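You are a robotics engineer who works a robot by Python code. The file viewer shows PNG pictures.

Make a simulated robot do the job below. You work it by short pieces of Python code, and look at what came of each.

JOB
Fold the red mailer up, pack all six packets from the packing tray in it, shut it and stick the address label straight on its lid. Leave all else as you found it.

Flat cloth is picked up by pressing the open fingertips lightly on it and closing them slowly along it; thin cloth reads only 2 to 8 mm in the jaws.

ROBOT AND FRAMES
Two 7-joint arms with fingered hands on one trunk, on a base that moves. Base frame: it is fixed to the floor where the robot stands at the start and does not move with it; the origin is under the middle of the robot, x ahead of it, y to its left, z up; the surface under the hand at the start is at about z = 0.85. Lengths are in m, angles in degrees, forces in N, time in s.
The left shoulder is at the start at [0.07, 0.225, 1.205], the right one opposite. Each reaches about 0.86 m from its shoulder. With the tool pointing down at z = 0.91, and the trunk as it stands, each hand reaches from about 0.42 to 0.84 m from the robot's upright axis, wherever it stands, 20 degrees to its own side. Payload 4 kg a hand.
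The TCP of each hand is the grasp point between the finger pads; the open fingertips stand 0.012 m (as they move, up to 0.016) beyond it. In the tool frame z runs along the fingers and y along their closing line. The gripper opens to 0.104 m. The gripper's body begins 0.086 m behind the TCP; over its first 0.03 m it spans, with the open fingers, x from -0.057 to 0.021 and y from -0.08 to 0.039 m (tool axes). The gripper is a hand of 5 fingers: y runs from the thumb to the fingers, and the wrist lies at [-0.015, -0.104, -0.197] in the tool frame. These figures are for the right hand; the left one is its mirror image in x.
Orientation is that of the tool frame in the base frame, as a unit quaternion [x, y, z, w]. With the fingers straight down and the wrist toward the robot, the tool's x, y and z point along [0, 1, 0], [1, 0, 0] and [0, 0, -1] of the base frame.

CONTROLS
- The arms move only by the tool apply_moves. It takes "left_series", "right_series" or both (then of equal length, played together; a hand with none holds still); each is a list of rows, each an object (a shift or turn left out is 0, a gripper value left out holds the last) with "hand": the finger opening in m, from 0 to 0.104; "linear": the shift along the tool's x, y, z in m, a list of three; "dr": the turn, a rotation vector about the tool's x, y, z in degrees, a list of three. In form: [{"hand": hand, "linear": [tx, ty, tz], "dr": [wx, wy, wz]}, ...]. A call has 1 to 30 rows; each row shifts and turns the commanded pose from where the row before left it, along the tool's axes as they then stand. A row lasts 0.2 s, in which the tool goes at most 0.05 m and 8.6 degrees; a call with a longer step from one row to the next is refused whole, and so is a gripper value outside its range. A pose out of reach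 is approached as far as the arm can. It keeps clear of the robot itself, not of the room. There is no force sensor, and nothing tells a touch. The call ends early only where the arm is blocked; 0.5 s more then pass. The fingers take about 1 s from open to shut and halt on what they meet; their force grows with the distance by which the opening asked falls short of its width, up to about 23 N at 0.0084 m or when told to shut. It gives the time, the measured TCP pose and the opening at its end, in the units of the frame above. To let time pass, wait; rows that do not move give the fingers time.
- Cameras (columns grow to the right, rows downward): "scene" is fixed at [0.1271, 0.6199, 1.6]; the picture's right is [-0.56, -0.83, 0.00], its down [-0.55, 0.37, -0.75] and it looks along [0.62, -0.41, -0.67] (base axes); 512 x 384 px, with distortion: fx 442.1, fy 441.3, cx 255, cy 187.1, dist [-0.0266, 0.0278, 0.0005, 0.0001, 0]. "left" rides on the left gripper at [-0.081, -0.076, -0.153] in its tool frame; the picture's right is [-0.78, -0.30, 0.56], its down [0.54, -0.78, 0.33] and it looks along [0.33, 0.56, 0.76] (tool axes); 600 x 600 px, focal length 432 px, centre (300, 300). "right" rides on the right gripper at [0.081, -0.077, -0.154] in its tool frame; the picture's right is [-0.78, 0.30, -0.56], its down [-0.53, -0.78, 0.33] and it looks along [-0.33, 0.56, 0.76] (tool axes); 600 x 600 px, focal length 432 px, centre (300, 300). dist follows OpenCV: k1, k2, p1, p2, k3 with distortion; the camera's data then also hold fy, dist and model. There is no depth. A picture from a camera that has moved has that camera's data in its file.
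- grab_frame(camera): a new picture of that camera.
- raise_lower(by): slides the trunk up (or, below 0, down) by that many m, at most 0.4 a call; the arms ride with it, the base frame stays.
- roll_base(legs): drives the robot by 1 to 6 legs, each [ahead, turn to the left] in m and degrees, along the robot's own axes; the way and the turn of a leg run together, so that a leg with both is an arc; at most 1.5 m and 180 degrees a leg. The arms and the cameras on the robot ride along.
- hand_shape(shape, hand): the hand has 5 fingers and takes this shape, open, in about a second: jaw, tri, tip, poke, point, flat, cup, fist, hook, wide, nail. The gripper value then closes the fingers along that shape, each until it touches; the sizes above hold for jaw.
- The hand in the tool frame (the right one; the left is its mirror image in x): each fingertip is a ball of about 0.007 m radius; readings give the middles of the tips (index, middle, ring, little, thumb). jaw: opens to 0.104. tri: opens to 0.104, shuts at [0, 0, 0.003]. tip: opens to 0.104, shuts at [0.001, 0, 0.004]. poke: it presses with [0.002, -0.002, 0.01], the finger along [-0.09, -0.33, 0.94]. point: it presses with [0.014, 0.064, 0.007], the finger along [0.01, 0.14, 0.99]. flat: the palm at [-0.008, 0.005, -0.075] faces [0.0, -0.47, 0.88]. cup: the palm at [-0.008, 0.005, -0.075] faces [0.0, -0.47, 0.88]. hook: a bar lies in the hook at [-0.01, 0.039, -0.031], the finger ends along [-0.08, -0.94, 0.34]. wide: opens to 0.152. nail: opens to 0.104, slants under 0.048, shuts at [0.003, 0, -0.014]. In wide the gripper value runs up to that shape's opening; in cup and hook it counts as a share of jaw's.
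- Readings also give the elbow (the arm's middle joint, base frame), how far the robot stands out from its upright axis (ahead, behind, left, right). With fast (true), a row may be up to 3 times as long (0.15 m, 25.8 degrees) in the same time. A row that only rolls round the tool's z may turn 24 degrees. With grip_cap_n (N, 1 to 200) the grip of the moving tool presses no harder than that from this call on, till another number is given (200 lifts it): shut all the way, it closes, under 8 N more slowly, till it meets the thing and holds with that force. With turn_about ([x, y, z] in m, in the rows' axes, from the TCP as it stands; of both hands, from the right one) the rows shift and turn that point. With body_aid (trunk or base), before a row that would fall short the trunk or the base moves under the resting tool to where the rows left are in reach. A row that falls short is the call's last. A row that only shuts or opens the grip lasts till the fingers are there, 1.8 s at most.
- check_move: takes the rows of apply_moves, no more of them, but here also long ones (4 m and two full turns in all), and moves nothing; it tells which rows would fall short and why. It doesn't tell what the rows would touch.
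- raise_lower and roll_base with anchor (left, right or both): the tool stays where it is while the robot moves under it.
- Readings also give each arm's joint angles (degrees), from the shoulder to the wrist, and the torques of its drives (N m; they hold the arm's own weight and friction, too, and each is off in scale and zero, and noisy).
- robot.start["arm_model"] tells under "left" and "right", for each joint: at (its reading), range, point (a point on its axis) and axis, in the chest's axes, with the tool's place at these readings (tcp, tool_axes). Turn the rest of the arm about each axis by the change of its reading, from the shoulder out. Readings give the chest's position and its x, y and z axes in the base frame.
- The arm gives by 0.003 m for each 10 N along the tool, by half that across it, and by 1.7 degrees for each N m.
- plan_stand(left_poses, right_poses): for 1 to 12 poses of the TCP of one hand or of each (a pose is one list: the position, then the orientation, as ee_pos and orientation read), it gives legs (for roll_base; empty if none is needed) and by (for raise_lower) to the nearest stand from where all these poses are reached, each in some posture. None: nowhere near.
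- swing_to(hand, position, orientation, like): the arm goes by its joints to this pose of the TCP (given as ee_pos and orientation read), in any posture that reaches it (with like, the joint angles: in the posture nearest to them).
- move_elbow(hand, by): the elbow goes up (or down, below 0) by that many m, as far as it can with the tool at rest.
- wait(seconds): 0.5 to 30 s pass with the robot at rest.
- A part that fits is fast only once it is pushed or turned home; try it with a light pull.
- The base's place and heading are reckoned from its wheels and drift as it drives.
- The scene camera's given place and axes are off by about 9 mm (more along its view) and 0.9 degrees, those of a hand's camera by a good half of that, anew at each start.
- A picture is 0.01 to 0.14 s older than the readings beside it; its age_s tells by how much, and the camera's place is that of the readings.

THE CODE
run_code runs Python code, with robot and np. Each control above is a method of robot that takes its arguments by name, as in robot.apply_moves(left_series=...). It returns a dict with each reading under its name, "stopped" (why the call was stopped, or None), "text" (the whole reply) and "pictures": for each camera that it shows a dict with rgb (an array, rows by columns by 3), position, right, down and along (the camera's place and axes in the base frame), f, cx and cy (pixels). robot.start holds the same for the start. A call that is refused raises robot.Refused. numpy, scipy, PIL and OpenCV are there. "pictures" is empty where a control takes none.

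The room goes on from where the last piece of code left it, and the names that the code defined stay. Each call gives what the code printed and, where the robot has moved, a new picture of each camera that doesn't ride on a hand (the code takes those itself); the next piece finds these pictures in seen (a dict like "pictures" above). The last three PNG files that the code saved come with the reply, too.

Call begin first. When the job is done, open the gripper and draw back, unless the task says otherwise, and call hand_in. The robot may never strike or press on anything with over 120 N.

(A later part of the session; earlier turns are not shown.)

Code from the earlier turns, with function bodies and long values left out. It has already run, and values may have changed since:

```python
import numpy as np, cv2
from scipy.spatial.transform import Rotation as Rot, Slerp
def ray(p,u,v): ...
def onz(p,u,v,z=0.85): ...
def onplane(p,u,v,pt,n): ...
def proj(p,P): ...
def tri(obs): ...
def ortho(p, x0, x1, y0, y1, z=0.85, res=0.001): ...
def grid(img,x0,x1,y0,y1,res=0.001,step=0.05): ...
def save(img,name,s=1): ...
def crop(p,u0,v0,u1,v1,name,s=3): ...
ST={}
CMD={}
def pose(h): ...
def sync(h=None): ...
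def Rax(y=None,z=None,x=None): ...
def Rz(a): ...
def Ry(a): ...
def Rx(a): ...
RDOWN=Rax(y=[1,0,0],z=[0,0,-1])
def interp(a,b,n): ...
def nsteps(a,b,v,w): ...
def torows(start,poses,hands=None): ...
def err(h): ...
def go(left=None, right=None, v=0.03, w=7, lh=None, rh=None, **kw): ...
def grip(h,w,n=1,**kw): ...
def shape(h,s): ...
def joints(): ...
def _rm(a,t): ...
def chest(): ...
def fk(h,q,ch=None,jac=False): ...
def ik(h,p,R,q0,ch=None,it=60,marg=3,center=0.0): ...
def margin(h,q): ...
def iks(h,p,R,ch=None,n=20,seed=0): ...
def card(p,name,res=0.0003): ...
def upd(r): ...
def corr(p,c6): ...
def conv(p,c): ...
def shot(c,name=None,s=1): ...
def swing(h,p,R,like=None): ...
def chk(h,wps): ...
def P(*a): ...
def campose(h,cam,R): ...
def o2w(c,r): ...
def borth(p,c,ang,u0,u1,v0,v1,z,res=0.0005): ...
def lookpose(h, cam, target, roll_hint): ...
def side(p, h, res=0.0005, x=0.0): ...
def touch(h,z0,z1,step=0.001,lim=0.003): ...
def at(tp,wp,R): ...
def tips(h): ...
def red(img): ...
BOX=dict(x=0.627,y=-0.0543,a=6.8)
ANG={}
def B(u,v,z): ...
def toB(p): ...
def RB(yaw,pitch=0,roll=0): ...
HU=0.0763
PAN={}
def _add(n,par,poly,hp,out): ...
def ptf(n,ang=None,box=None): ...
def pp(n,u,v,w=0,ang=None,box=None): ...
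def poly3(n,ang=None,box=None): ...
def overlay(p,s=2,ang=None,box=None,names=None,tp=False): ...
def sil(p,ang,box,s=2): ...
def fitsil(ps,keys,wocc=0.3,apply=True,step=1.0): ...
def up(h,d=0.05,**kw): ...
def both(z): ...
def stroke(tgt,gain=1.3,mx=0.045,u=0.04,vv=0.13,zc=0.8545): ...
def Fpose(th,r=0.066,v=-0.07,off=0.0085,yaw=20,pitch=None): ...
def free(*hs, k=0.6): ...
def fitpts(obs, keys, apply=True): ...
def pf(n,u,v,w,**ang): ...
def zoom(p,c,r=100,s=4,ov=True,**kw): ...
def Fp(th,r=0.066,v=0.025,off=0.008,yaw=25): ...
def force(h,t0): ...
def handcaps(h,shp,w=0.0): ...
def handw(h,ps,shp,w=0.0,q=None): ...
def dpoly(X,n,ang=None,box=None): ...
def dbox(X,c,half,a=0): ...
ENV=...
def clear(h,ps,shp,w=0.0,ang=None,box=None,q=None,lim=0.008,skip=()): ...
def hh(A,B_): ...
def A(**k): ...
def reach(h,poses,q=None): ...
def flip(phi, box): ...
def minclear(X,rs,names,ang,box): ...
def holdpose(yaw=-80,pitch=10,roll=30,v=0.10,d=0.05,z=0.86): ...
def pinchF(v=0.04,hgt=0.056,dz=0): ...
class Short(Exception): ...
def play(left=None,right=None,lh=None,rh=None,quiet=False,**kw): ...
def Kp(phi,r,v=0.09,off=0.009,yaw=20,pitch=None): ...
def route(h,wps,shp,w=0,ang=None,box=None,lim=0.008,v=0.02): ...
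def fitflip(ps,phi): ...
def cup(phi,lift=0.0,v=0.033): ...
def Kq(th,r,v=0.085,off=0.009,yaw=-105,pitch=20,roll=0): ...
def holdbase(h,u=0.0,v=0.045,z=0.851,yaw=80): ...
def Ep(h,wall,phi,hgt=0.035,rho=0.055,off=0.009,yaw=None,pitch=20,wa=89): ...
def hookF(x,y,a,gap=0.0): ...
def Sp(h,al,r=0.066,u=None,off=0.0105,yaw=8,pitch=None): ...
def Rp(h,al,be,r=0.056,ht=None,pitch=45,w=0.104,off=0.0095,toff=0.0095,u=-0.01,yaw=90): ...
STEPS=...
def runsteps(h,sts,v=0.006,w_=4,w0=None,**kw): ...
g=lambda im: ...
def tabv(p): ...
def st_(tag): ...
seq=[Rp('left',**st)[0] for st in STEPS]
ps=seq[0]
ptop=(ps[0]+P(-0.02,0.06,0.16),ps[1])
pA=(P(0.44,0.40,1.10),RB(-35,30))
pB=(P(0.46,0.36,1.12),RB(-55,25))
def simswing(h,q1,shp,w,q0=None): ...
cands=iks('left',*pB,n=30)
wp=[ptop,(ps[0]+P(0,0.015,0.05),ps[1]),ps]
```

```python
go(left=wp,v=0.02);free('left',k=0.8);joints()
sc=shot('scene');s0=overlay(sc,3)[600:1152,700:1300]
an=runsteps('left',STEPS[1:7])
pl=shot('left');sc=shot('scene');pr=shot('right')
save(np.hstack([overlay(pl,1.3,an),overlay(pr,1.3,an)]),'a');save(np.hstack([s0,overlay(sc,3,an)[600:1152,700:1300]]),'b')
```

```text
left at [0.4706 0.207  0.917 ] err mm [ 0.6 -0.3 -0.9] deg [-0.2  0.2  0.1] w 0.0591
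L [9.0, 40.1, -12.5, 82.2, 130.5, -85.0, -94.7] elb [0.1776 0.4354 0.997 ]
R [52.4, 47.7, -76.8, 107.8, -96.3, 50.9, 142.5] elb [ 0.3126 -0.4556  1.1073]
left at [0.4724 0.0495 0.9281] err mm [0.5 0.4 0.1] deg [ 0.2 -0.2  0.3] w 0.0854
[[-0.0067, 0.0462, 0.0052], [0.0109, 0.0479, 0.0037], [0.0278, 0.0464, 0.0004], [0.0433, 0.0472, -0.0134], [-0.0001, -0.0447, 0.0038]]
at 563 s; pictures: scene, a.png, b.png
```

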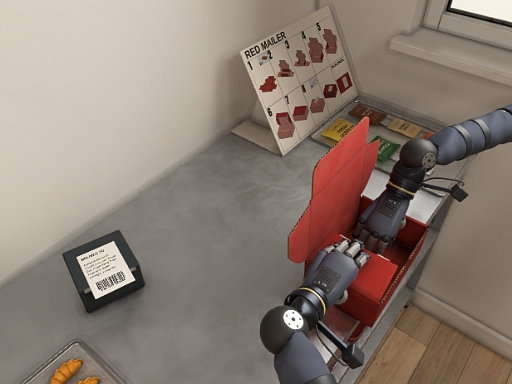

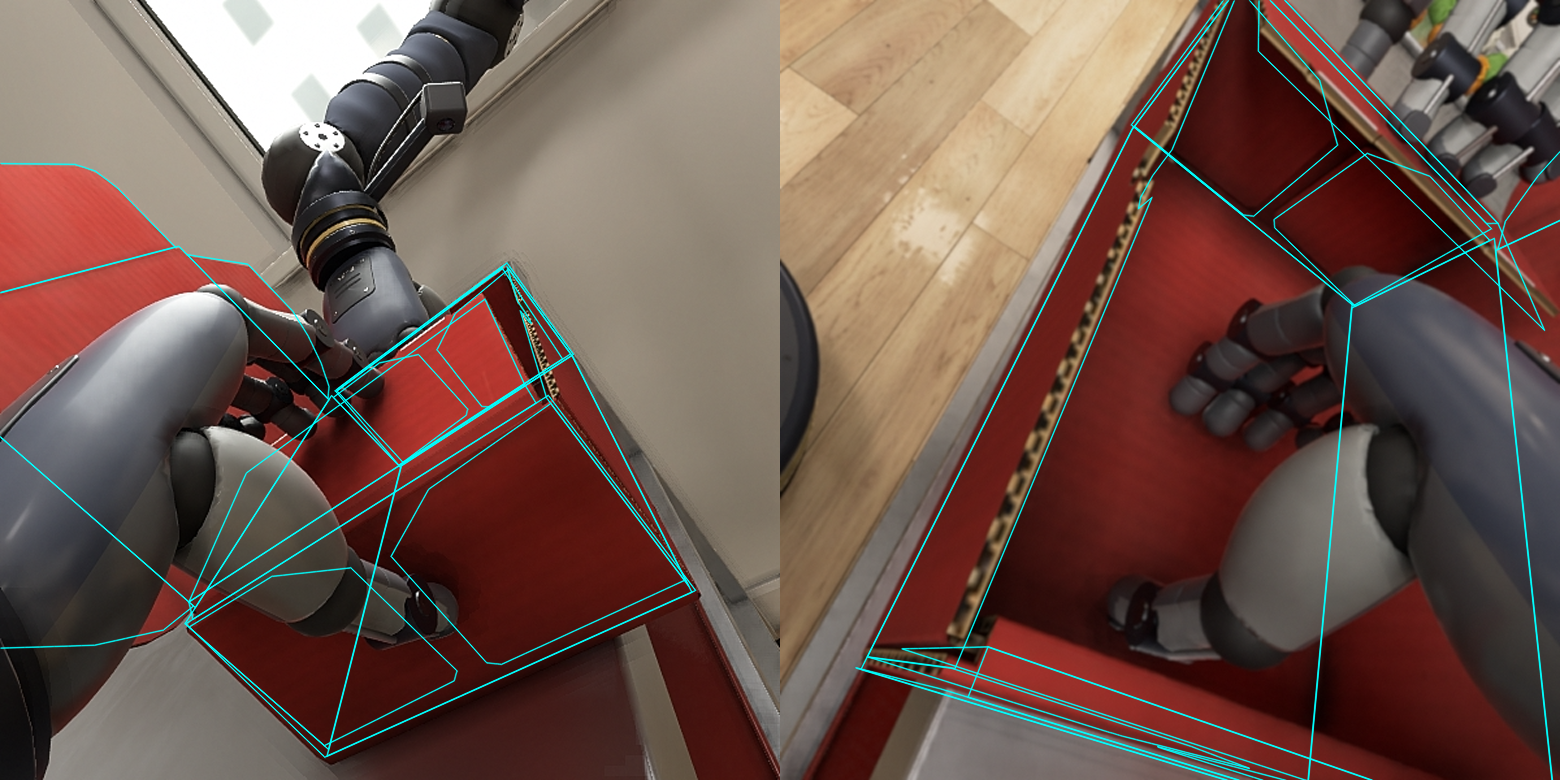

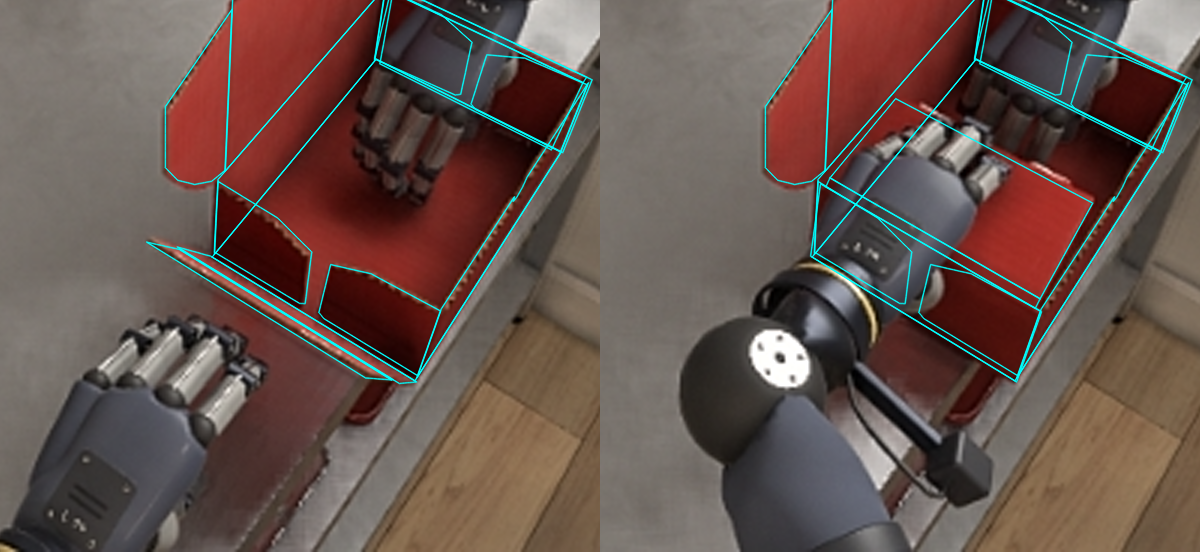

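```python
def st_(tag,h='left'):
    o='right' if h=='left' else 'left';t=[toB(x) for x in tips(h)];print(tag,'w',ST[h+'_gripper_width'],'idx',t[0],'mid',t[1],'th',t[4],'err',(err(h)[0]*1000).round(1),'other',(err(o)[0]*1000).round(1))
def tabpic():
    pr=shot('right');return g(cv2.resize(pr['rgb'][100:260,260:420],None,fx=3,fy=3,interpolation=cv2.INTER_CUBIC))
an=runsteps('left',STEPS[7:10]+[dict(al=90,be=155,ht=0.033,r=0.052),dict(al=90,be=167,ht=0.031,r=0.051),dict(al=90,be=178,ht=0.03,r=0.05)]);st_('curl');ims=[tabpic()]
go(left=(B(-0.01,0.1145,0.8855),RB(-90,0)),lh=0.0,v=0.003,quiet=True);grip('left',0.0);st_('sq')
for pi,z in ((0,0.888),(6,0.889),(11,0.890)):
    go(left=(B(-0.01,0.1135,z),RB(-90,pi)),v=0.002,w=2,quiet=True);st_(pi);ims.append(tabpic())
save(np.hstack(ims),'a')
```

```text
left at [0.4722 0.0666 0.8846] err mm [ 0.5 -0.1  0.2] deg [ 0.3 -0.2  0. ] w 0.0379
[[-0.0062, 0.0266, 0.0044], [0.0106, 0.0279, 0.0038], [0.0265, 0.029, 0.0001], [0.0428, 0.0248, -0.0119], [-0.0013, -0.0209, 0.0027]]
curl w 0.0379 idx [-0.0157  0.087   0.8795] mid [0.0011 0.0857 0.8802] th [-0.0108  0.1344  0.8824] err [ 0.5 -0.1  0.2] other [ 1.3  1.5 12.3]
left width 0.0263 None
sq w 0.0263 idx [-0.0174  0.0914  0.8809] mid [0.0006 0.091  0.8814] th [-0.0125  0.1271  0.884 ] err [-0.4 -1.1 -0.3] other [ 1.1  2.8 11.9]
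0 w 0.0207 idx [-0.0152  0.095   0.8816] mid [0.0015 0.0942 0.8813] th [-0.0109  0.1264  0.883 ] err [ 0.5  0.4 -2.4] other [ 1.1  2.8 11.9]
6 w 0.0136 idx [-0.0157  0.1054  0.8836] mid [0.0029 0.1049 0.8848] th [-0.0091  0.1253  0.8855] err [ 1.9  3.  -3.1] other [ 0.9  2.3 12.5]
11 w 0.0117 idx [-0.016   0.1052  0.8849] mid [0.0031 0.105  0.8852] th [-0.0091  0.1235  0.8839] err [ 1.8  2.9 -3.7] other [ 0.9  2.2 12.5]
at 571 s; pictures: scene, a.png
```

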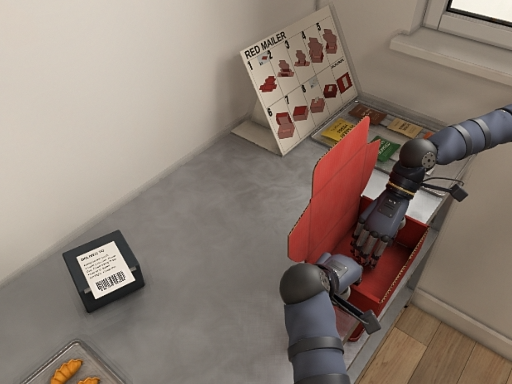

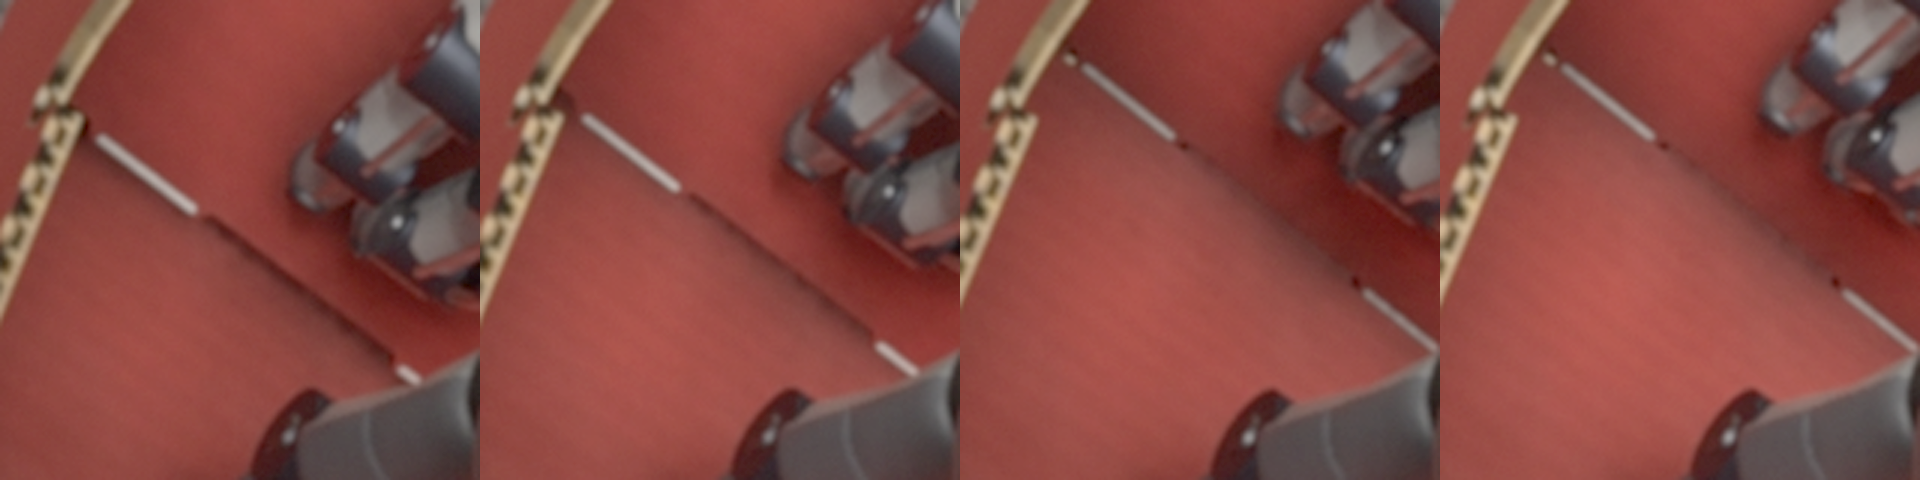

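```python
go(left=(B(-0.01,0.1145,0.884),RB(-90,-3)),v=0.002,w=2.5,quiet=True);st_('seat');ims=[tabpic()]
go(left=(B(-0.01,0.1145,0.886),RB(-90,0)),v=0.002,w=2.5,quiet=True)
play(left=[CMD['left']]*6,lh=[0.008,0.014,0.02,0.028,0.036,0.045]);st_('open')
upd(robot.wait(seconds=1));ims.append(tabpic());save(np.hstack(ims),'a')
ANG.update(Sl=90,Pl=90,Il=90,Kel=90,Fel=90)
up('left',0.09,v=0.015);free('left')
go(right=holdbase('right',u=-0.012,v=0.047,yaw=87,z=0.875),v=0.006,quiet=True);free('right');up('right',0.11,v=0.02)
go(right=(P(0.48,-0.30,1.03),RB(50,15)),left=(P(0.50,0.10,1.02),RB(-65,8)));free()
pl=shot('left');sc=shot('scene');pr=shot('right')
save(np.hstack([cv2.resize(pl['rgb'],None,fx=1.5,fy=1.5),cv2.resize(pr['rgb'],None,fx=1.5,fy=1.5)]),'b');joints()
```

```text
seat w 0.0111 idx [-0.0163  0.1054  0.8815] mid [0.002  0.1052 0.8829] th [-0.0096  0.1235  0.8846] err [1.3 1.5 1.3] other [ 0.7  1.9 12.3]
left at [0.4719 0.0672 0.8858] err mm [ 0.2 -0.4 -0.2] deg [-0.  -0.1  0.3] w 0.0443
open w 0.0443 idx [-0.0158  0.084   0.8818] mid [0.0023 0.0841 0.8816] th [-0.0095  0.1441  0.8825] err [ 0.2 -0.4 -0.2] other [ 1.4  1.8 12.2]
left at [0.4734 0.0679 0.9762] err mm [1.8 0.3 0.2] deg [-0.  -0.2  0.3] w 0.0446
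right at [ 0.4727 -0.0953  0.9834] err mm [ 0.7 -0.9 -1.5] deg [ 0.1 -0.2 -0.1] w 0.0589
left at [0.4993 0.101  1.0187] err mm [-0.7  1.  -1.3] deg [ 0.1  0.1 -0.1] w 0.0445
right at [ 0.4795 -0.2998  1.0299] err mm [-0.5  0.2 -0.1] deg [-0.1 -0.1  0.1] w 0.0589
L [38.2, 42.9, -35.6, 123.0, 71.1, -73.8, -8.1] elb [0.2836 0.4411 1.0594]
R [50.3, 94.8, -62.8, 122.0, -60.6, 32.4, 136.6] elb [ 0.1198 -0.5541  1.2617]
at 584 s; pictures: scene, a.png, b.png
```

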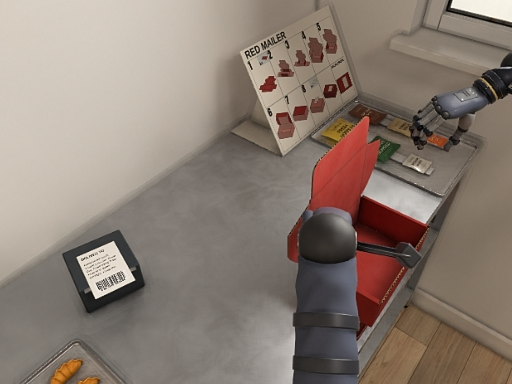

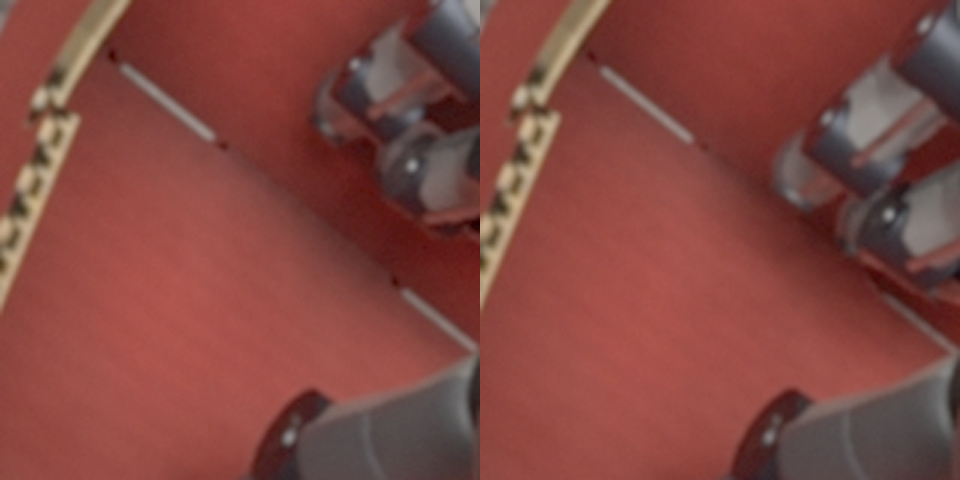

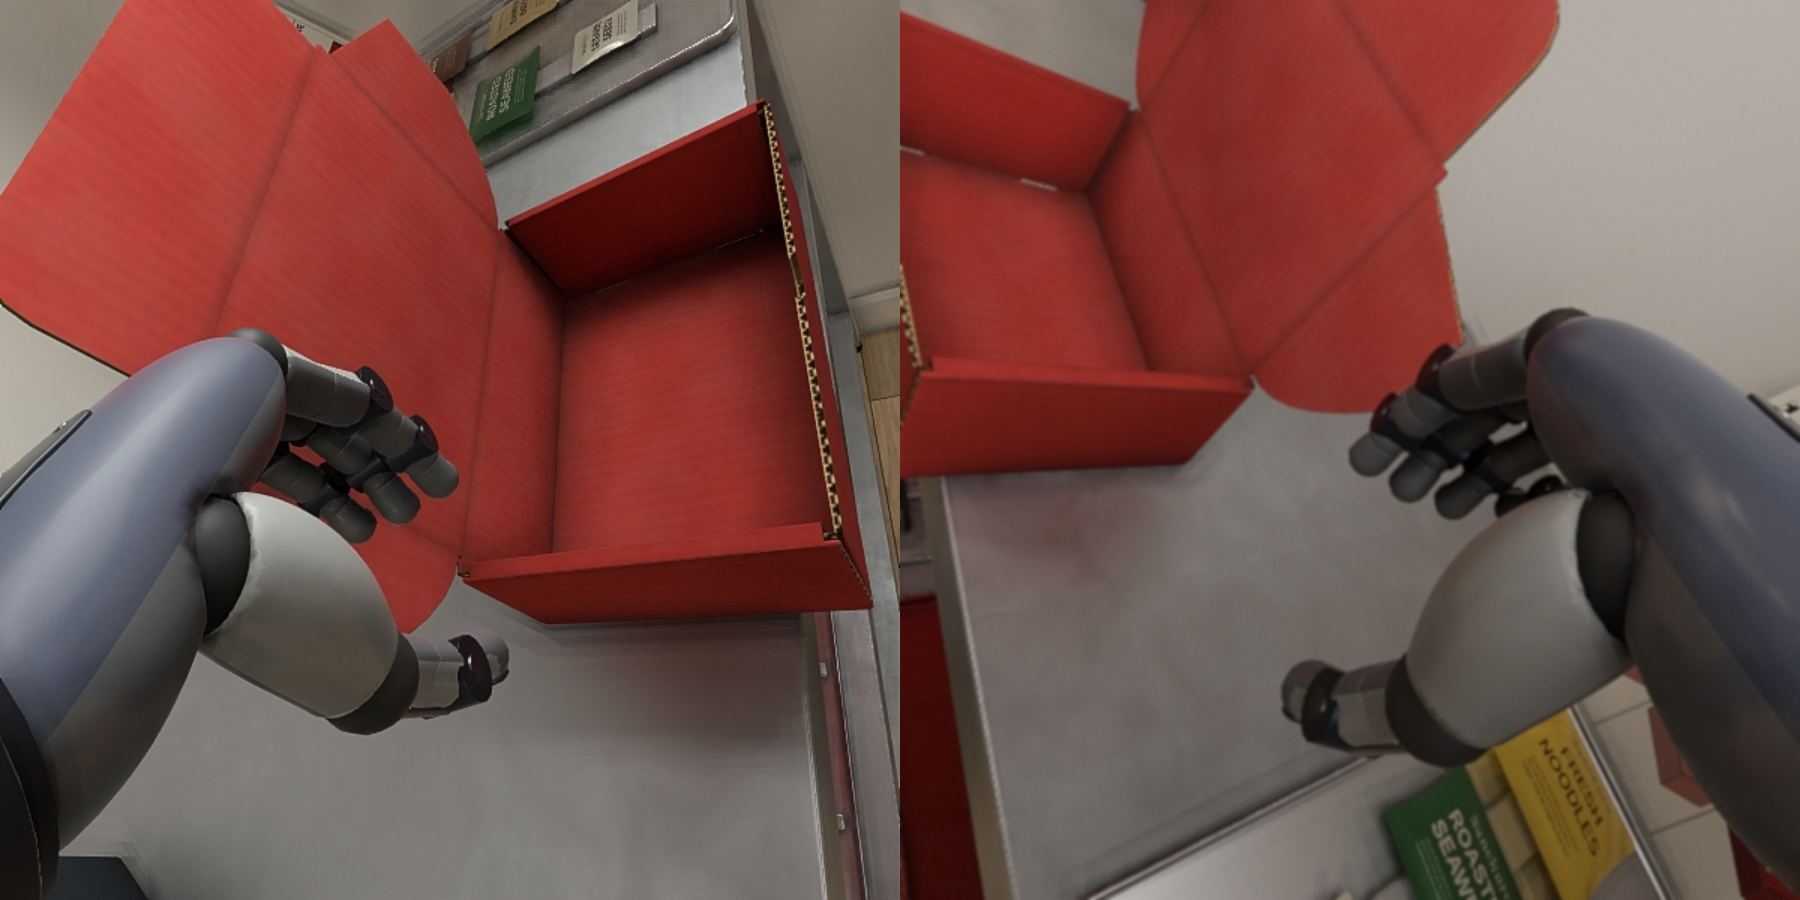

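```python
grip('left',0.09)
sc=shot('scene');pl=shot('left');pr=shot('right');fitsil([sc,pl,pr],['x','y','a','K'],wocc=0.1)
def hookK(x,y,a,gap=0.0,z=0.872):
    R=Rz(a)*Ry(-22)*Rz(-93)*RDOWN
    return (P(x,y,z)+Rz(a).apply([HU-0.05-gap,0.005,0]),R)
print(clear('left',hookK(BOX['x'],BOX['y'],BOX['a']),'jaw',0.09,lim=0.012))
print(clear('left',holdbase('left',u=0.01,v=0.0,yaw=90,z=0.872),'jaw',0.09,lim=0.015))
```

```text
left width 0.0916 None
fit {'x': 0.4828, 'y': -0.0455, 'a': 0.7313, 'K': 86.4185} 22080
indextip/base:5 indextip/table:8 thumbtip/base:12 middletip/base:12
thumbtip/base:9 indextip/base:10 middletip/base:10 thumbtip/table:12 indextip/table:12 middletip/table:12 ringtip/base:14
at 585 s; pictures: scene
```

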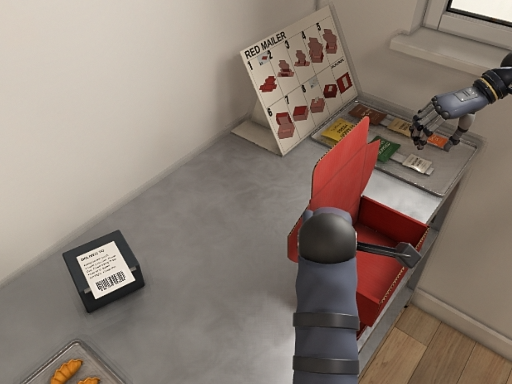

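```python
grip('left',0.04);grip('right',0.04)
def sides(z): return dict(left=(B(-0.012,0.1145,z),RB(-90,0)),right=(B(-0.012,-0.1145,z),RB(90,0)))
s1=sides(0.97);s2=sides(0.905)
for h in s1: route(h,[s1[h],s2[h]],'jaw',0.04)
go(**s1,v=0.02);free();go(**s2,v=0.012)
upd(robot.apply_moves(left_series=[{'hand':0.0}],right_series=[{'hand':0.0}],grip_cap_n=6));print(ST['left_gripper_width'],ST['right_gripper_width'])
BOX.update(x=0.575,y=-0.046,a=0.0);go(**sides(0.905),v=0.008)
upd(robot.apply_moves(left_series=[{'hand':0.04}],right_series=[{'hand':0.04}],grip_cap_n=200))
go(**sides(0.98),v=0.02)
go(left=(P(0.50,0.36,1.08),RB(-30,12)),right=(P(0.55,-0.33,1.03),RB(45,10)));free()
sc=shot('scene');fitsil([sc],['x','y','a','K'],wocc=0.1);save(overlay(sc,3)[200:1052,600:1450],'a');joints()
```

```text
left width 0.038 None
right width 0.0373 None
left every row is in reach
right every row is in reach
left at [0.4689 0.0685 0.9704] err mm [-0.5 -0.4  0.4] deg [ 0.   0.1 -0.3] w 0.0381
right at [ 0.4713 -0.1619  0.9695] err mm [-1.  -1.8 -0.5] deg [-0.1 -0.1  0.3] w 0.0408
left at [0.4698 0.0681 0.9043] err mm [ 0.4 -0.8 -0.7] deg [ 0.   0.1 -0.2] w 0.0381
right at [ 0.4727 -0.158   0.9039] err mm [ 0.4  2.1 -1.1] deg [-0.1 -0.1  0.1] w 0.0408
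0.0028 0.006
left at [0.5639 0.0666 0.9052] err mm [ 0.9 -1.9  0.2] deg [ 0.   0.2 -0.2] w 0.0029
right at [ 0.564  -0.1591  0.905 ] err mm [1.  1.4 0. ] deg [0.  0.1 0.2] w 0.0051
left at [0.5627 0.0696 0.9795] err mm [-0.3  1.1 -0.5] deg [0.3 0.2 0. ] w 0.036
right at [ 0.5632 -0.1589  0.9816] err mm [0.2 1.6 1.6] deg [-0.  -0.1  0.1] w 0.0384
left at [0.4996 0.3594 1.0786] err mm [-0.4 -0.6 -1.4] deg [ 0.4 -0.1  0.1] w 0.0361
right at [ 0.5502 -0.3278  1.0281] err mm [ 0.2  2.2 -1.9] deg [-0.   0.2 -0.2] w 0.0384
fit {'x': 0.5738, 'y': -0.042, 'a': -1.5562, 'K': 85.4112} 3867
L [-15.1, 70.3, 29.6, 122.8, 86.0, -62.6, -7.3] elb [0.1073 0.5384 1.1419]
R [57.3, 83.1, -61.5, 108.9, -74.2, 44.1, 151.2] elb [ 0.1757 -0.5495  1.2207]
at 603 s; pictures: scene, a.png
```

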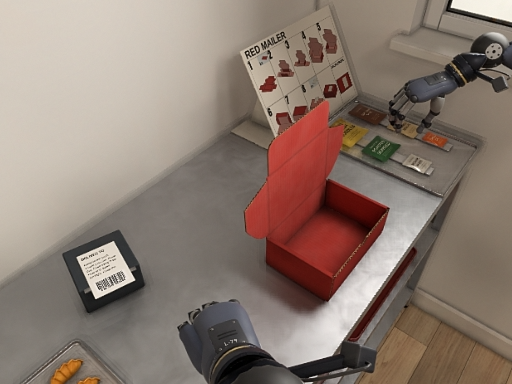

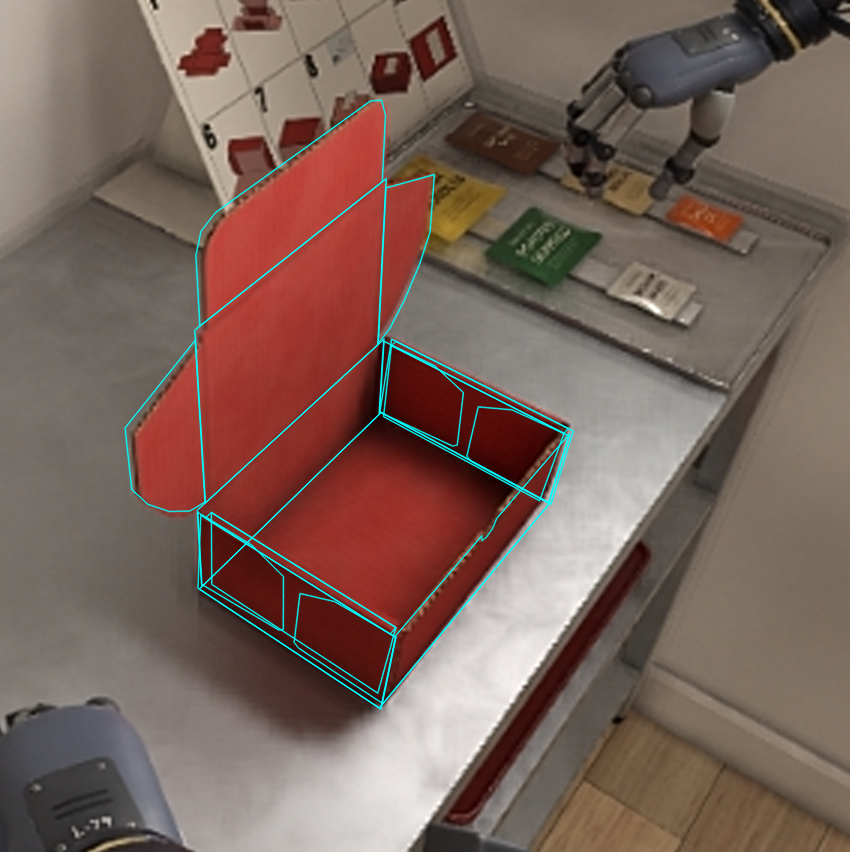

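```python
BOX.update(x=0.575,y=-0.046,a=-0.3);ANG['K']=86.5
pB=(P(0.52,-0.38,1.08),Rz(5)*Ry(-5)*RDOWN)
go(right=(P(0.50,-0.36,1.08),RB(35,10)));joints()
cands=iks('right',*pB,n=30)
for q,mg,pts in cands[:5]: print(q.round(0),round(mg),pts[3].round(2),simswing('right',q,'jaw',0.04))
print(chk('right',pB))
```

```text
right at [ 0.5004 -0.3587  1.0819] err mm [0.4 1.3 1.9] deg [-0.1  0.   0.2] w 0.0384
L [-15.0, 70.5, 29.4, 122.8, 86.0, -62.4, -7.1] elb [0.108  0.5395 1.1459]
R [58.6, 98.0, -59.1, 119.9, -74.0, 41.9, 162.6] elb [ 0.1024 -0.5562  1.2681]
[  66.   92.  -62.  124. -109.   56. -146.] 20 [ 0.13 -0.56  1.25] (np.float64(0.095), array([ 0.5 , -0.4 ,  1.08]), array([ 0.56, -0.34,  1.12]))
[  -2.  123.  -14.  124. -104.   24. -132.] 20 [ 0.15 -0.51  1.42] (np.float64(0.096), array([ 0.5 , -0.45,  1.08]), array([ 0.55, -0.36,  1.13]))
[ 69.  92. -65. 124.  71. -56.  34.] 20 [ 0.13 -0.56  1.25] (np.float64(0.095), array([ 0.5 , -0.4 ,  1.08]), array([ 0.61, -0.3 ,  1.23]))
[ -2.  78.  14. 124.  68. -69.  28.] 20 [ 0.14 -0.55  1.18] (np.float64(0.095), array([ 0.5 , -0.39,  1.08]), array([ 0.63, -0.27,  1.26]))
[ 12. 102. -14. 124.  74. -46.  38.] 20 [ 0.13 -0.55  1.31] (np.float64(0.096), array([ 0.5 , -0.39,  1.08]), array([ 0.6 , -0.3 ,  1.21]))
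every row is in reach
at 604 s; pictures: scene
```

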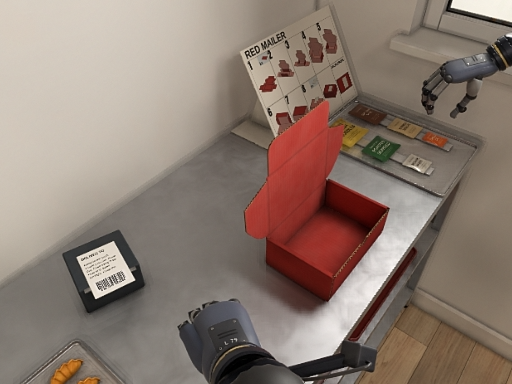

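```python
swing('right',*pB,like=[69,92,-65,124,71,-56,34]);free('right');shape('right','fist')
TV=[]
vs=[((0.56,-0.40,1.16),Rz(20)*Ry(22)*RDOWN),((0.66,-0.45,1.15),Rz(20)*Ry(15)*RDOWN),((0.50,-0.50,1.10),Rz(25)*Ry(0)*RDOWN)]
for v in vs:
    ps=campose('right',*v);print(ps[0],chk('right',ps),clear('right',ps,'fist',lim=0.03))
```

```text
None right err [-0.0009  0.0003  0.0007] [ 0.0617  0.109  -0.2044] [56.5, 92.8, -52.6, 124.4, 71.6, -55.9, 34.0]
[ 0.6006 -0.4713  0.9882] every row is in reach 
[ 0.7202 -0.5142  0.9812] right hand would fall short: row 1 (row 1: the arm is stretched; short by 0.004 m and 0.0 degrees; no clear posture reaches the last pose from here; it does with the base 0.1 m ahead and 0.0 to the left; it does with the tool turned by [-1.0, -15.0, 3.0] degrees about the base axes; with body_aid the robot looks for a place from which the rows are in reach) 
[ 0.6041 -0.5407  0.9459] every row is in reach
at 610 s; pictures: scene
```

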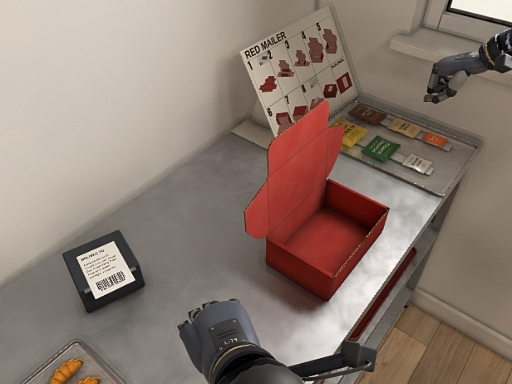

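```python
w_=onplane(sc,1190/3,100/3,[0,-0.72,0],[0,1,0]);print('sill at wall',w_,'front',onz(sc,1172/3,122/3,w_[2]),onz(sc,1535/3,225/3,w_[2]))
print('wall base',onz(sc,1250/3,905/3,0),onz(sc,1520/3,1040/3,0))
vs=[((0.56,-0.40,1.16),Rz(20)*Ry(22)*RDOWN),((0.63,-0.42,1.15),Rz(15)*Ry(12)*RDOWN),((0.48,-0.44,1.08),Rz(15)*Ry(-3)*RDOWN)]
for v in vs:
    go(right=campose('right',*v));upd(robot.wait(seconds=0.5));TV.append(shot('right'));print(ST['right_elbow'])
save(np.hstack([p['rgb'] for p in TV]),'a')
b=(0.42,0.88,-0.72,-0.34)
save(np.hstack([grid(ortho(p,*b,z=0.868,res=0.0007),*b,res=0.0007) for p in TV]),'b')
```

```text
sill at wall [ 0.7718 -0.72    1.0635] front [ 0.7629 -0.6603  1.0635] [ 0.4284 -0.6677  1.0635]
wall base [ 0.4165 -0.6992  0.    ] [ 0.0575 -0.7252  0.    ]
right at [ 0.6011 -0.4716  0.9882] err mm [ 0.5 -0.3 -0. ] deg [-0.1  0.1  0.1] w 0.0
[ 0.2754 -0.5098  1.1786]
right at [ 0.694  -0.4868  0.983 ] err mm [ 1.2  0.2 -0.2] deg [0.2 0.1 0.3] w 0.0
[ 0.3329 -0.4679  1.1704]
right at [ 0.5849 -0.4955  0.9304] err mm [1.8 0.7 0.3] deg [ 0.1 -0.2 -0.1] w 0.0
[ 0.1751 -0.5479  1.195 ]
at 616 s; pictures: scene, a.png, b.png
```

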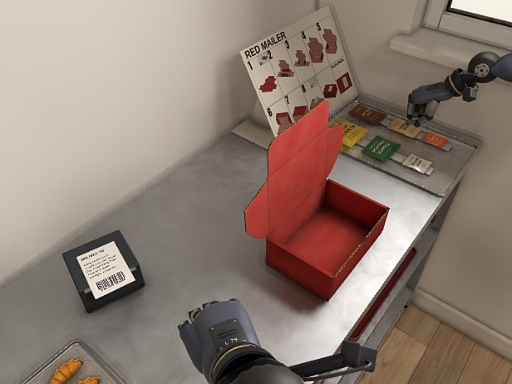

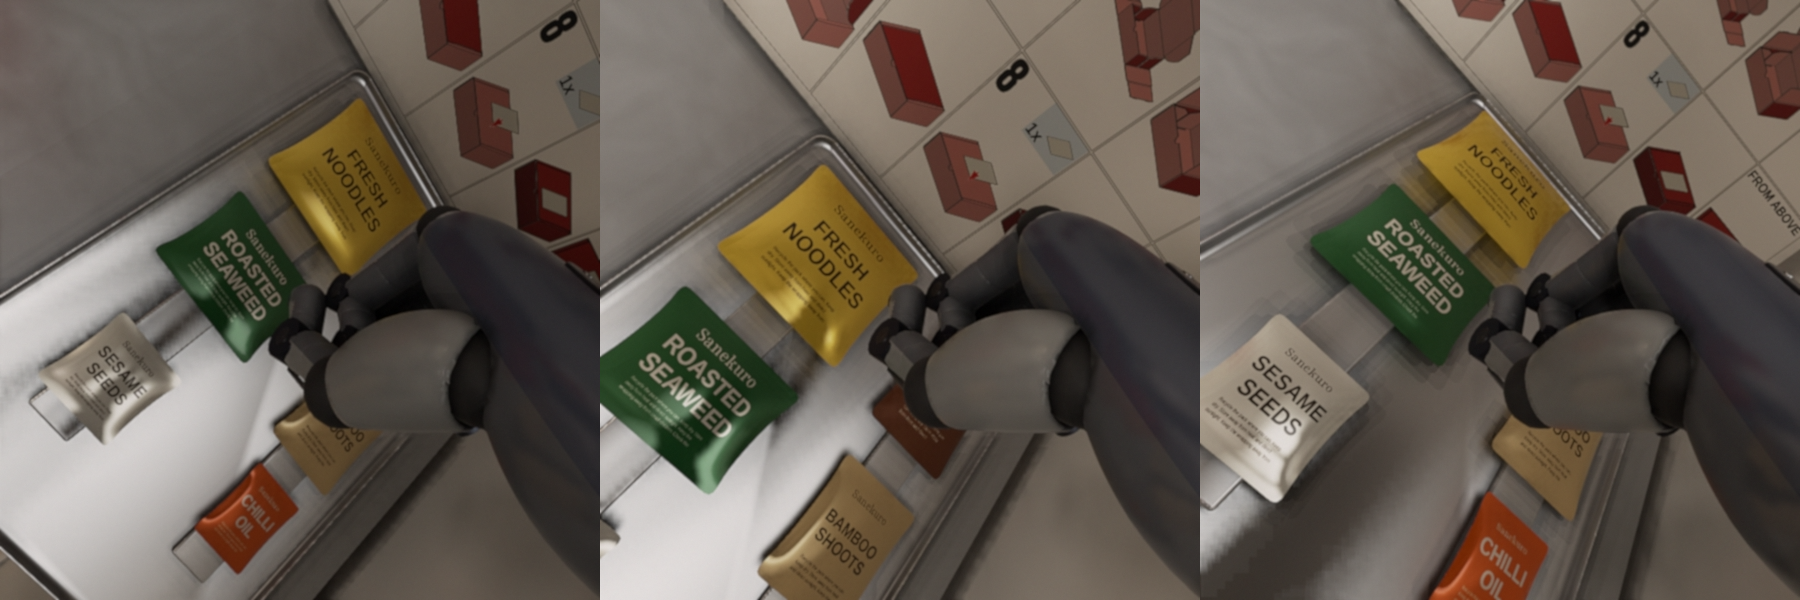

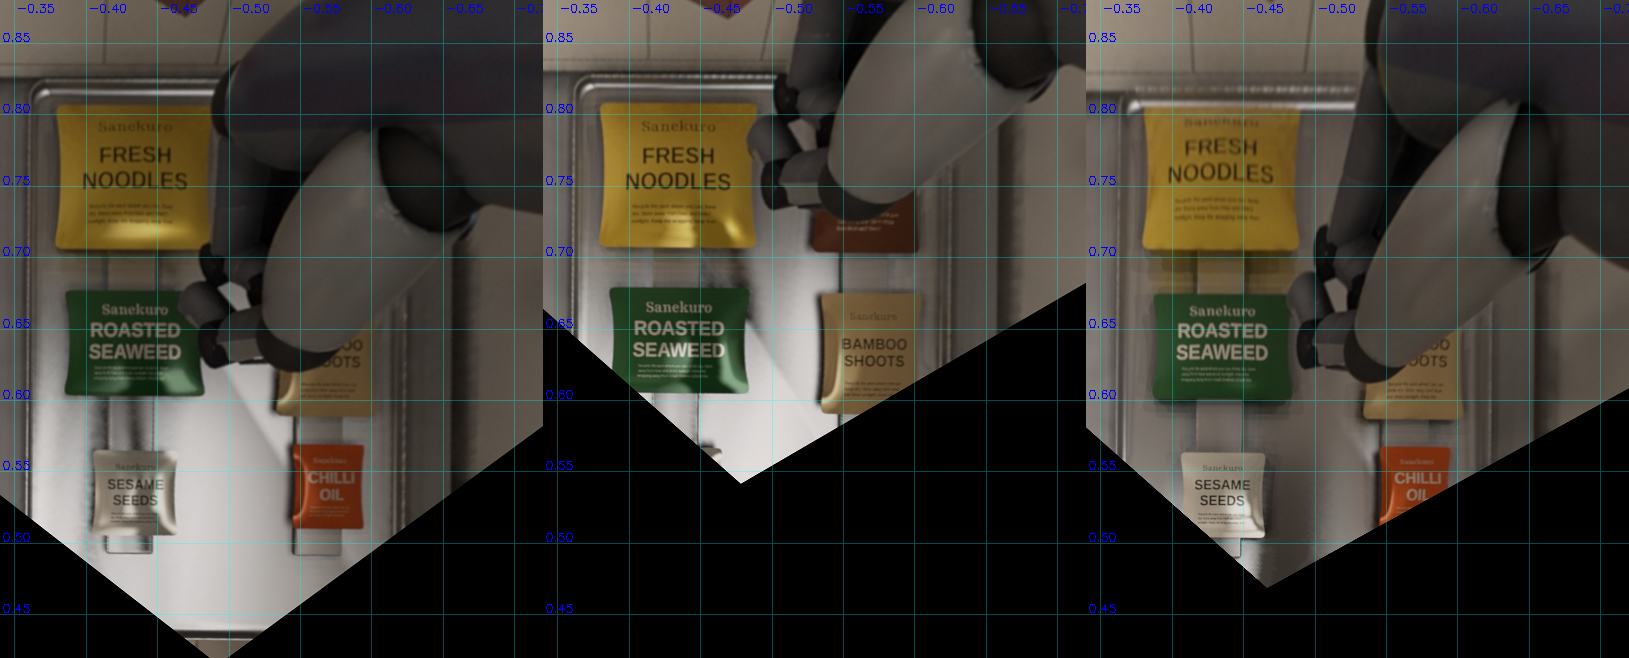

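```python
T0,T1,T2=TV
pts={'nood NL':[(T0,269,158),(T1,719-600,247),(T2,1417-1200,157)],'nood NR':[(T1,832-600,367),(T2,1525-1200,269)],'nood FL':[(T0,362,98),(T1,825-600,165),(T2,1487-1200,111)],
'sea NL':[(T0,156,249),(T2,1311-1200,243)],'sea NR':[(T0,244,363),(T1,709-600,494),(T2,1440-1200,367)],'sea FL':[(T0,241,190),(T1,687-600,286),(T2,1393-1200,182)],
'ses NR':[(T0,108,445),(T2,1280-1200,503)],'ses FL':[(T0,124,311),(T2,1279-1200,313)],'ses FR':[(T0,182,379),(T2,1370-1200,397)],
'bam NR':[(T0,328,495),(T2,1566-1200,520)],'bam NL':[(T0,275,433),(T1,758-600,568),(T2,1491-1200,442)],'chi FL':[(T0,261,462),(T2,1490-1200,491)],'chi FR':[(T0,299,505),(T2,1549-1200,544)]}
for k,v in pts.items(): print(k,*tri(v))
# height of the printed faces by matching between views
def zmatch(pa,pb,c,half=0.014):
    best=[]
    for z in np.arange(0.855,0.90,0.001):
        b=(c[0]-half,c[0]+half,c[1]-half,c[1]+half);a_,b_=[cv2.GaussianBlur(cv2.cvtColor(ortho(p,*b,z=z,res=0.0005),cv2.COLOR_RGB2GRAY).astype(np.float32),(0,0),1.2) for p in (pa,pb)]
        best.append((float(cv2.matchTemplate(a_,b_[3:-3,3:-3],cv2.TM_CCOEFF_NORMED)[1:-1,1:-1].max()),round(z,3)))
    return sorted(best)[-1]
print('nood',zmatch(T1,T2,(0.757,-0.434)),'sea',zmatch(T1,T2,(0.64,-0.434)),'ses',zmatch(T0,T2,(0.535,-0.434)),'chi',zmatch(T0,T2,(0.543,-0.57)))
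b=(0.42,0.88,-0.72,-0.34);save(grid(ortho(conv(robot.start['pictures']['scene'],'scene'),*b,z=0.863,res=0.0007),*b,res=0.0007),'a')
```

```text
nood NL [ 0.7112 -0.38    0.8629] [0.0015, 0.0009, 0.0007]
nood NR [ 0.7072 -0.4881  0.8684] [0.0012, 0.0012]
nood FL [ 0.8088 -0.3815  0.8663] [0.0004, 0.0001, 0.0004]
sea NL [ 0.6066 -0.3861  0.8592] [0.0007, 0.0007]
sea NR [ 0.605  -0.4848  0.8616] [0.0005, 0.0001, 0.0005]
sea FL [ 0.6799 -0.386   0.8614] [0.0004, 0.0011, 0.0008]
ses NR [ 0.5062 -0.4665  0.8608] [0.0002, 0.0002]
ses FL [ 0.5655 -0.4056  0.8618] [0.0, 0.0]
ses FR [ 0.5658 -0.4656  0.8587] [0.0008, 0.0008]
bam NR [ 0.593  -0.6119  0.8548] [0.0018, 0.0018]
bam NL [ 0.5917 -0.5372  0.8635] [0.0024, 0.0011, 0.0015]
chi FL [ 0.5699 -0.5488  0.8635] [0.0006, 0.0006]
chi FR [ 0.5708 -0.5972  0.8624] [0.0011, 0.0011]
nood (0.9662646651268005, np.float64(0.874)) sea (0.7265542149543762, np.float64(0.867)) ses (0.11402218788862228, np.float64(0.869)) chi (0.8904371857643127, np.float64(0.87))
at 616 s; pictures: a.png
```

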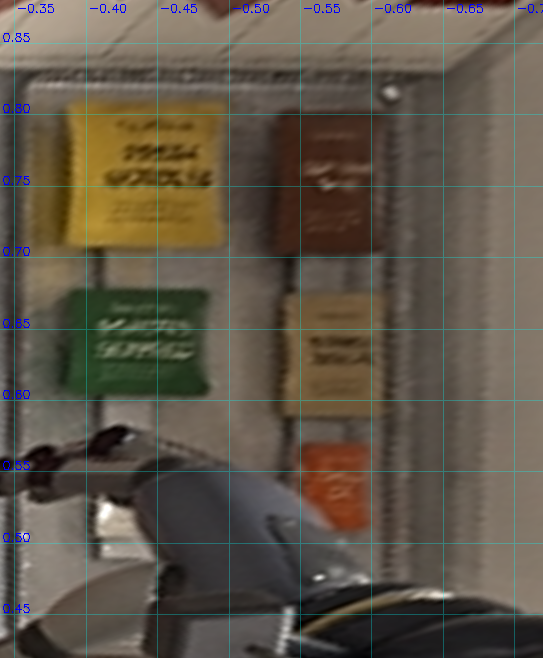

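```python
print('rim',tri([(T0,358,70),(T1,223,137),(T2,278,97)]))
PK={'nood':(0.758,-0.434,0.108,0.866),'sea':(0.642,-0.435,0.096,0.861),'ses':(0.536,-0.435,0.058,0.861),'soy':(0.752,-0.570,0.073,0.862),'bam':(0.633,-0.571,0.068,0.862),'chi':(0.540,-0.572,0.047,0.862)}
ENV['sill']=((0.3,-0.70,1.045),(0.48,0.04,0.02),0);ENV['rwall']=((0.5,-0.81,1),(1,0.1,1),0)
ENV['tray']=((0.635,-0.495,0.85),(0.2,0.135,0.002),0)
del ENV['card']
for i,z in enumerate((0.88,0.93,0.98,1.03,1.08)): ENV['card%d'%i]=((0.835+(z-0.025-0.85)*0.53+0.08,-0.46,z),(0.08,0.215,0.025),0)
def RG(yaw,lean): return Ry(-lean)*Rz(yaw)*RDOWN
c0=np.array(ST['chest position']);cA=np.array(ST['chest axes']).T
for dz in (0,-0.12):
  ch=(c0+P(0,0,dz),cA)
  for n in ('nood','soy','chi','box'):
    for yaw in (-90,90):
        for lean in (0,15,25):
            x,y=(0.59,-0.03) if n=='box' else PK[n][:2]
            if yaw==90 and n in('soy','chi'): continue
            s=iks('right',P(x,y,0.865),RG(yaw,lean),ch,n=5)
            if s: print(dz,n,yaw,lean,[(q.round(0).astype(int).tolist(),round(mg)) for q,mg,_ in s[:2]])
```

```text
rim (array([ 0.832 , -0.3624,  0.8532]), [0.0024, 0.0003, 0.002])
0 nood -90 15 [([77, 29, -107, 41, -123, 68, -56], 39), ([52, 5, 17, 41, -45, -72, 86], 28)]
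0 nood -90 25 [([77, 35, -109, 54, -132, 64, -39], 32), ([43, 5, 13, 54, -39, -68, 90], 28)]
0 soy -90 25 [([53, 14, 34, 35, -46, -51, 78], 33), ([73, 40, -104, 35, -126, 49, -59], 33)]
0 chi -90 0 [([76, 68, -104, 83, 52, -77, 119], 38), ([71, 69, -97, 83, -130, 79, -62], 34)]
0 chi -90 15 [([71, 75, -102, 93, 40, -68, 135], 37), ([20, 9, 36, 93, -26, -79, 54], 32)]
0 chi -90 25 [([12, 11, 35, 97, -16, -73, 62], 34), ([69, 79, -103, 97, 30, -62, 148], 24)]
0 box -90 0 [([75, -3, -102, 60, 67, -107, 156], 8)]
0 box -90 25 [([22, -19, -33, 78, -48, -107, 121], 4), ([22, -20, -32, 78, 130, 106, -60], 3)]
0 box 90 0 [([48, 21, -54, 77, -103, 71, 128], 44), ([82, 25, -111, 77, -57, 39, 121], 36)]
0 box 90 15 [([39, 23, -49, 90, 62, -66, -52], 46), ([40, 24, -50, 90, -118, 65, 128], 44)]
0 box 90 25 [([33, 24, -45, 97, 51, -61, -54], 47), ([31, 22, -42, 97, -130, 63, 124], 34)]
-0.12 nood -90 0 [([90, 20, -118, 23, 79, -82, 98], 21), ([84, 21, -87, 23, 50, -87, 95], 21)]
-0.12 nood -90 15 [([90, 36, -107, 55, -121, 79, -58], 36), ([82, 37, -89, 55, 47, -84, 118], 31)]
-0.12 nood -90 25 [([90, 42, -107, 66, -128, 75, -45], 36), ([76, 43, -81, 66, 37, -83, 127], 32)]
-0.12 soy -90 15 [([81, 41, -87, 37, 49, -71, 100], 35), ([66, 14, 34, 37, -52, -70, 66], 35)]
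-0.12 soy -90 25 [([54, 22, 11, 52, -23, -73, 76], 42), ([86, 49, -102, 52, -127, 62, -62], 37)]
-0.12 chi -90 0 [([48, 0, 47, 91, -58, -88, 26], 23), ([87, 75, -97, 91, -126, 92, -70], 23)]
-0.12 chi -90 15 [([81, 83, -93, 102, 46, -82, 122], 33), ([75, 83, -87, 102, -134, 82, -59], 30)]
-0.12 chi -90 25 [([81, 87, -96, 107, 40, -74, 132], 37), ([30, 6, 43, 107, -26, -88, 42], 27)]
-0.12 box -90 0 [([100, -4, -118, 69, -83, 102, -22], 13), ([98, -3, -115, 69, 94, -104, 158], 11)]
-0.12 box 90 0 [([90, 30, -100, 85, -63, 51, 134], 38)]
-0.12 box 90 15 [([56, 29, -56, 99, 72, -70, -39], 45), ([89, 35, -100, 99, -85, 41, 145], 27)]
-0.12 box 90 25 [([50, 30, -52, 106, 61, -68, -40], 38), ([67, 37, -74, 106, -111, 53, 148], 24)]
at 616 s; pictures: none, as the robot has not moved
```

```python
go(right=(P(0.62,-0.44,1.02),RG(-30,10)))
r=upd(robot.raise_lower(by=-0.12,anchor='both'));print(r['stopped']);upd(robot.wait(seconds=0.5));print(err('left'),err('right'));sync();joints()
shape('right','wide');grip('right',0.128,grip_cap_n=10);print(ST['right_fingertips'])
def gp(n,z,lean=15,dx=0,dy=0,pitch=0): return (P(PK[n][0]+dx,PK[n][1]+dy,z),Ry(-lean)*Rz(-90)*Ry(-pitch)*RDOWN)
wp=[(P(0.68,-0.44,1.0),RG(-70,15)),gp('nood',0.94),gp('nood',0.90)]
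print(chk('right',wp+[gp('nood',0.855)]))
for ps in wp+[gp('nood',0.865)]: print(clear('right',ps,'jaw',0.128,lim=0.015))
```

```text
right at [ 0.6214 -0.4398  1.0196] err mm [ 1.4  0.2 -0.4] deg [ 0.2 -0.3 -0. ] w 0.0
None
(array([-0.0008,  0.0002,  0.0015]), array([ 0.2722, -0.0579,  0.0906])) (array([ 0.0015, -0.0004, -0.0013]), array([ 0.2147, -0.227 , -0.1098]))
L [-7.0, 85.6, 35.5, 117.8, 101.0, -68.2, -1.8] elb [0.1318 0.5521 1.1065]
R [61.0, 71.1, -41.3, 106.3, 50.2, -83.7, 57.3] elb [ 0.234  -0.5321  1.0799]
right width 0.1343 None
[[0.0066, 0.0709, -0.0049], [-0.0115, 0.0709, -0.0039], [-0.0271, 0.0713, -0.0075], [-0.0441, 0.0679, -0.0273], [0.0, -0.0729, -0.0053]]
every row is in reach



ringtip/tray:-1 middletip/tray:-1 ringtip/table:1 middletip/table:1 indextip/tray:3 thumbtip/tray:4 indextip/table:6
at 623 s; pictures: scene
```

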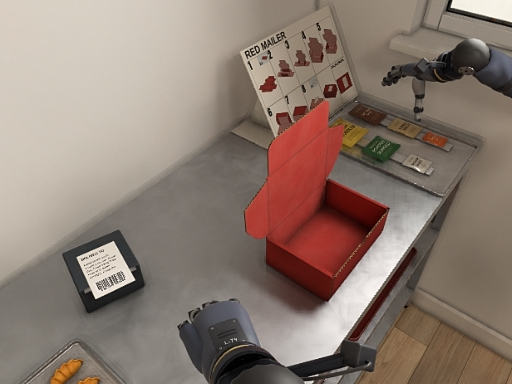

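```python
import inspect
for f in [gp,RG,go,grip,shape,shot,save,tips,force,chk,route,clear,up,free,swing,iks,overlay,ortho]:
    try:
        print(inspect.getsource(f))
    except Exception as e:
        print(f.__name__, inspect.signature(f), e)
print(PK)
print(pose('right'),pose('left'))
ps=shot('scene'); save(ps['rgb'],'s.png',2)
pr=shot('right'); save(pr['rgb'],'r.png',1.5)
```

```text
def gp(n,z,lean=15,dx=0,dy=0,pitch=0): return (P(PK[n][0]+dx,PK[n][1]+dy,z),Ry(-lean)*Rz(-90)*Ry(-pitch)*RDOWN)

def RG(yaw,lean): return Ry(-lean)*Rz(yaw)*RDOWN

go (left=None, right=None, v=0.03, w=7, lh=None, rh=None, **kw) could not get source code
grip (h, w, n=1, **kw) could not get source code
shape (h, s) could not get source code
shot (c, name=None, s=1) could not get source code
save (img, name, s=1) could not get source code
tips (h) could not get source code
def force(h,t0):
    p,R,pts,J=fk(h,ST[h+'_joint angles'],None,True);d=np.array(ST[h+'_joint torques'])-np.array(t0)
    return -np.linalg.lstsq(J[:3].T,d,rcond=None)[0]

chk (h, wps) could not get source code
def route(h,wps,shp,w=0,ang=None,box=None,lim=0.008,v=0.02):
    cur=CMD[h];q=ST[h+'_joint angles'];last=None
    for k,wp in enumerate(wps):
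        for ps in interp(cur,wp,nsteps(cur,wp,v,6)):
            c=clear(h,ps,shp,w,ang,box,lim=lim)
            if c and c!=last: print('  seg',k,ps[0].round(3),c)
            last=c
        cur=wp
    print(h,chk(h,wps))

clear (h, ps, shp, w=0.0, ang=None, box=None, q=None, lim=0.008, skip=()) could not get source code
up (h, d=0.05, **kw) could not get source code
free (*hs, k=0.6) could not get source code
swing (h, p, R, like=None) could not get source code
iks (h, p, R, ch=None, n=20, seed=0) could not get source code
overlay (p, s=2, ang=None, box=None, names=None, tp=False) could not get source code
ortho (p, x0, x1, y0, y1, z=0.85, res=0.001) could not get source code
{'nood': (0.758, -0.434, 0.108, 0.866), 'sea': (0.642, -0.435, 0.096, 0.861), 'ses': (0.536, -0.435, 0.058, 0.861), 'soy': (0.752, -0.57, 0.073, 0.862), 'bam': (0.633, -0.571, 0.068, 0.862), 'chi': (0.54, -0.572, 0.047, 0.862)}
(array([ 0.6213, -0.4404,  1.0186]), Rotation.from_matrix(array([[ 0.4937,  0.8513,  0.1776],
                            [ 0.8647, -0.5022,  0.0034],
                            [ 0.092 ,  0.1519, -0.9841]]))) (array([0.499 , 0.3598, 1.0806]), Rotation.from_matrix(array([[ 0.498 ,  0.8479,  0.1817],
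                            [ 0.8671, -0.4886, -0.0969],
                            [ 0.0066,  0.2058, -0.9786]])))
at 623 s; pictures: s.png.png, r.png.png
```

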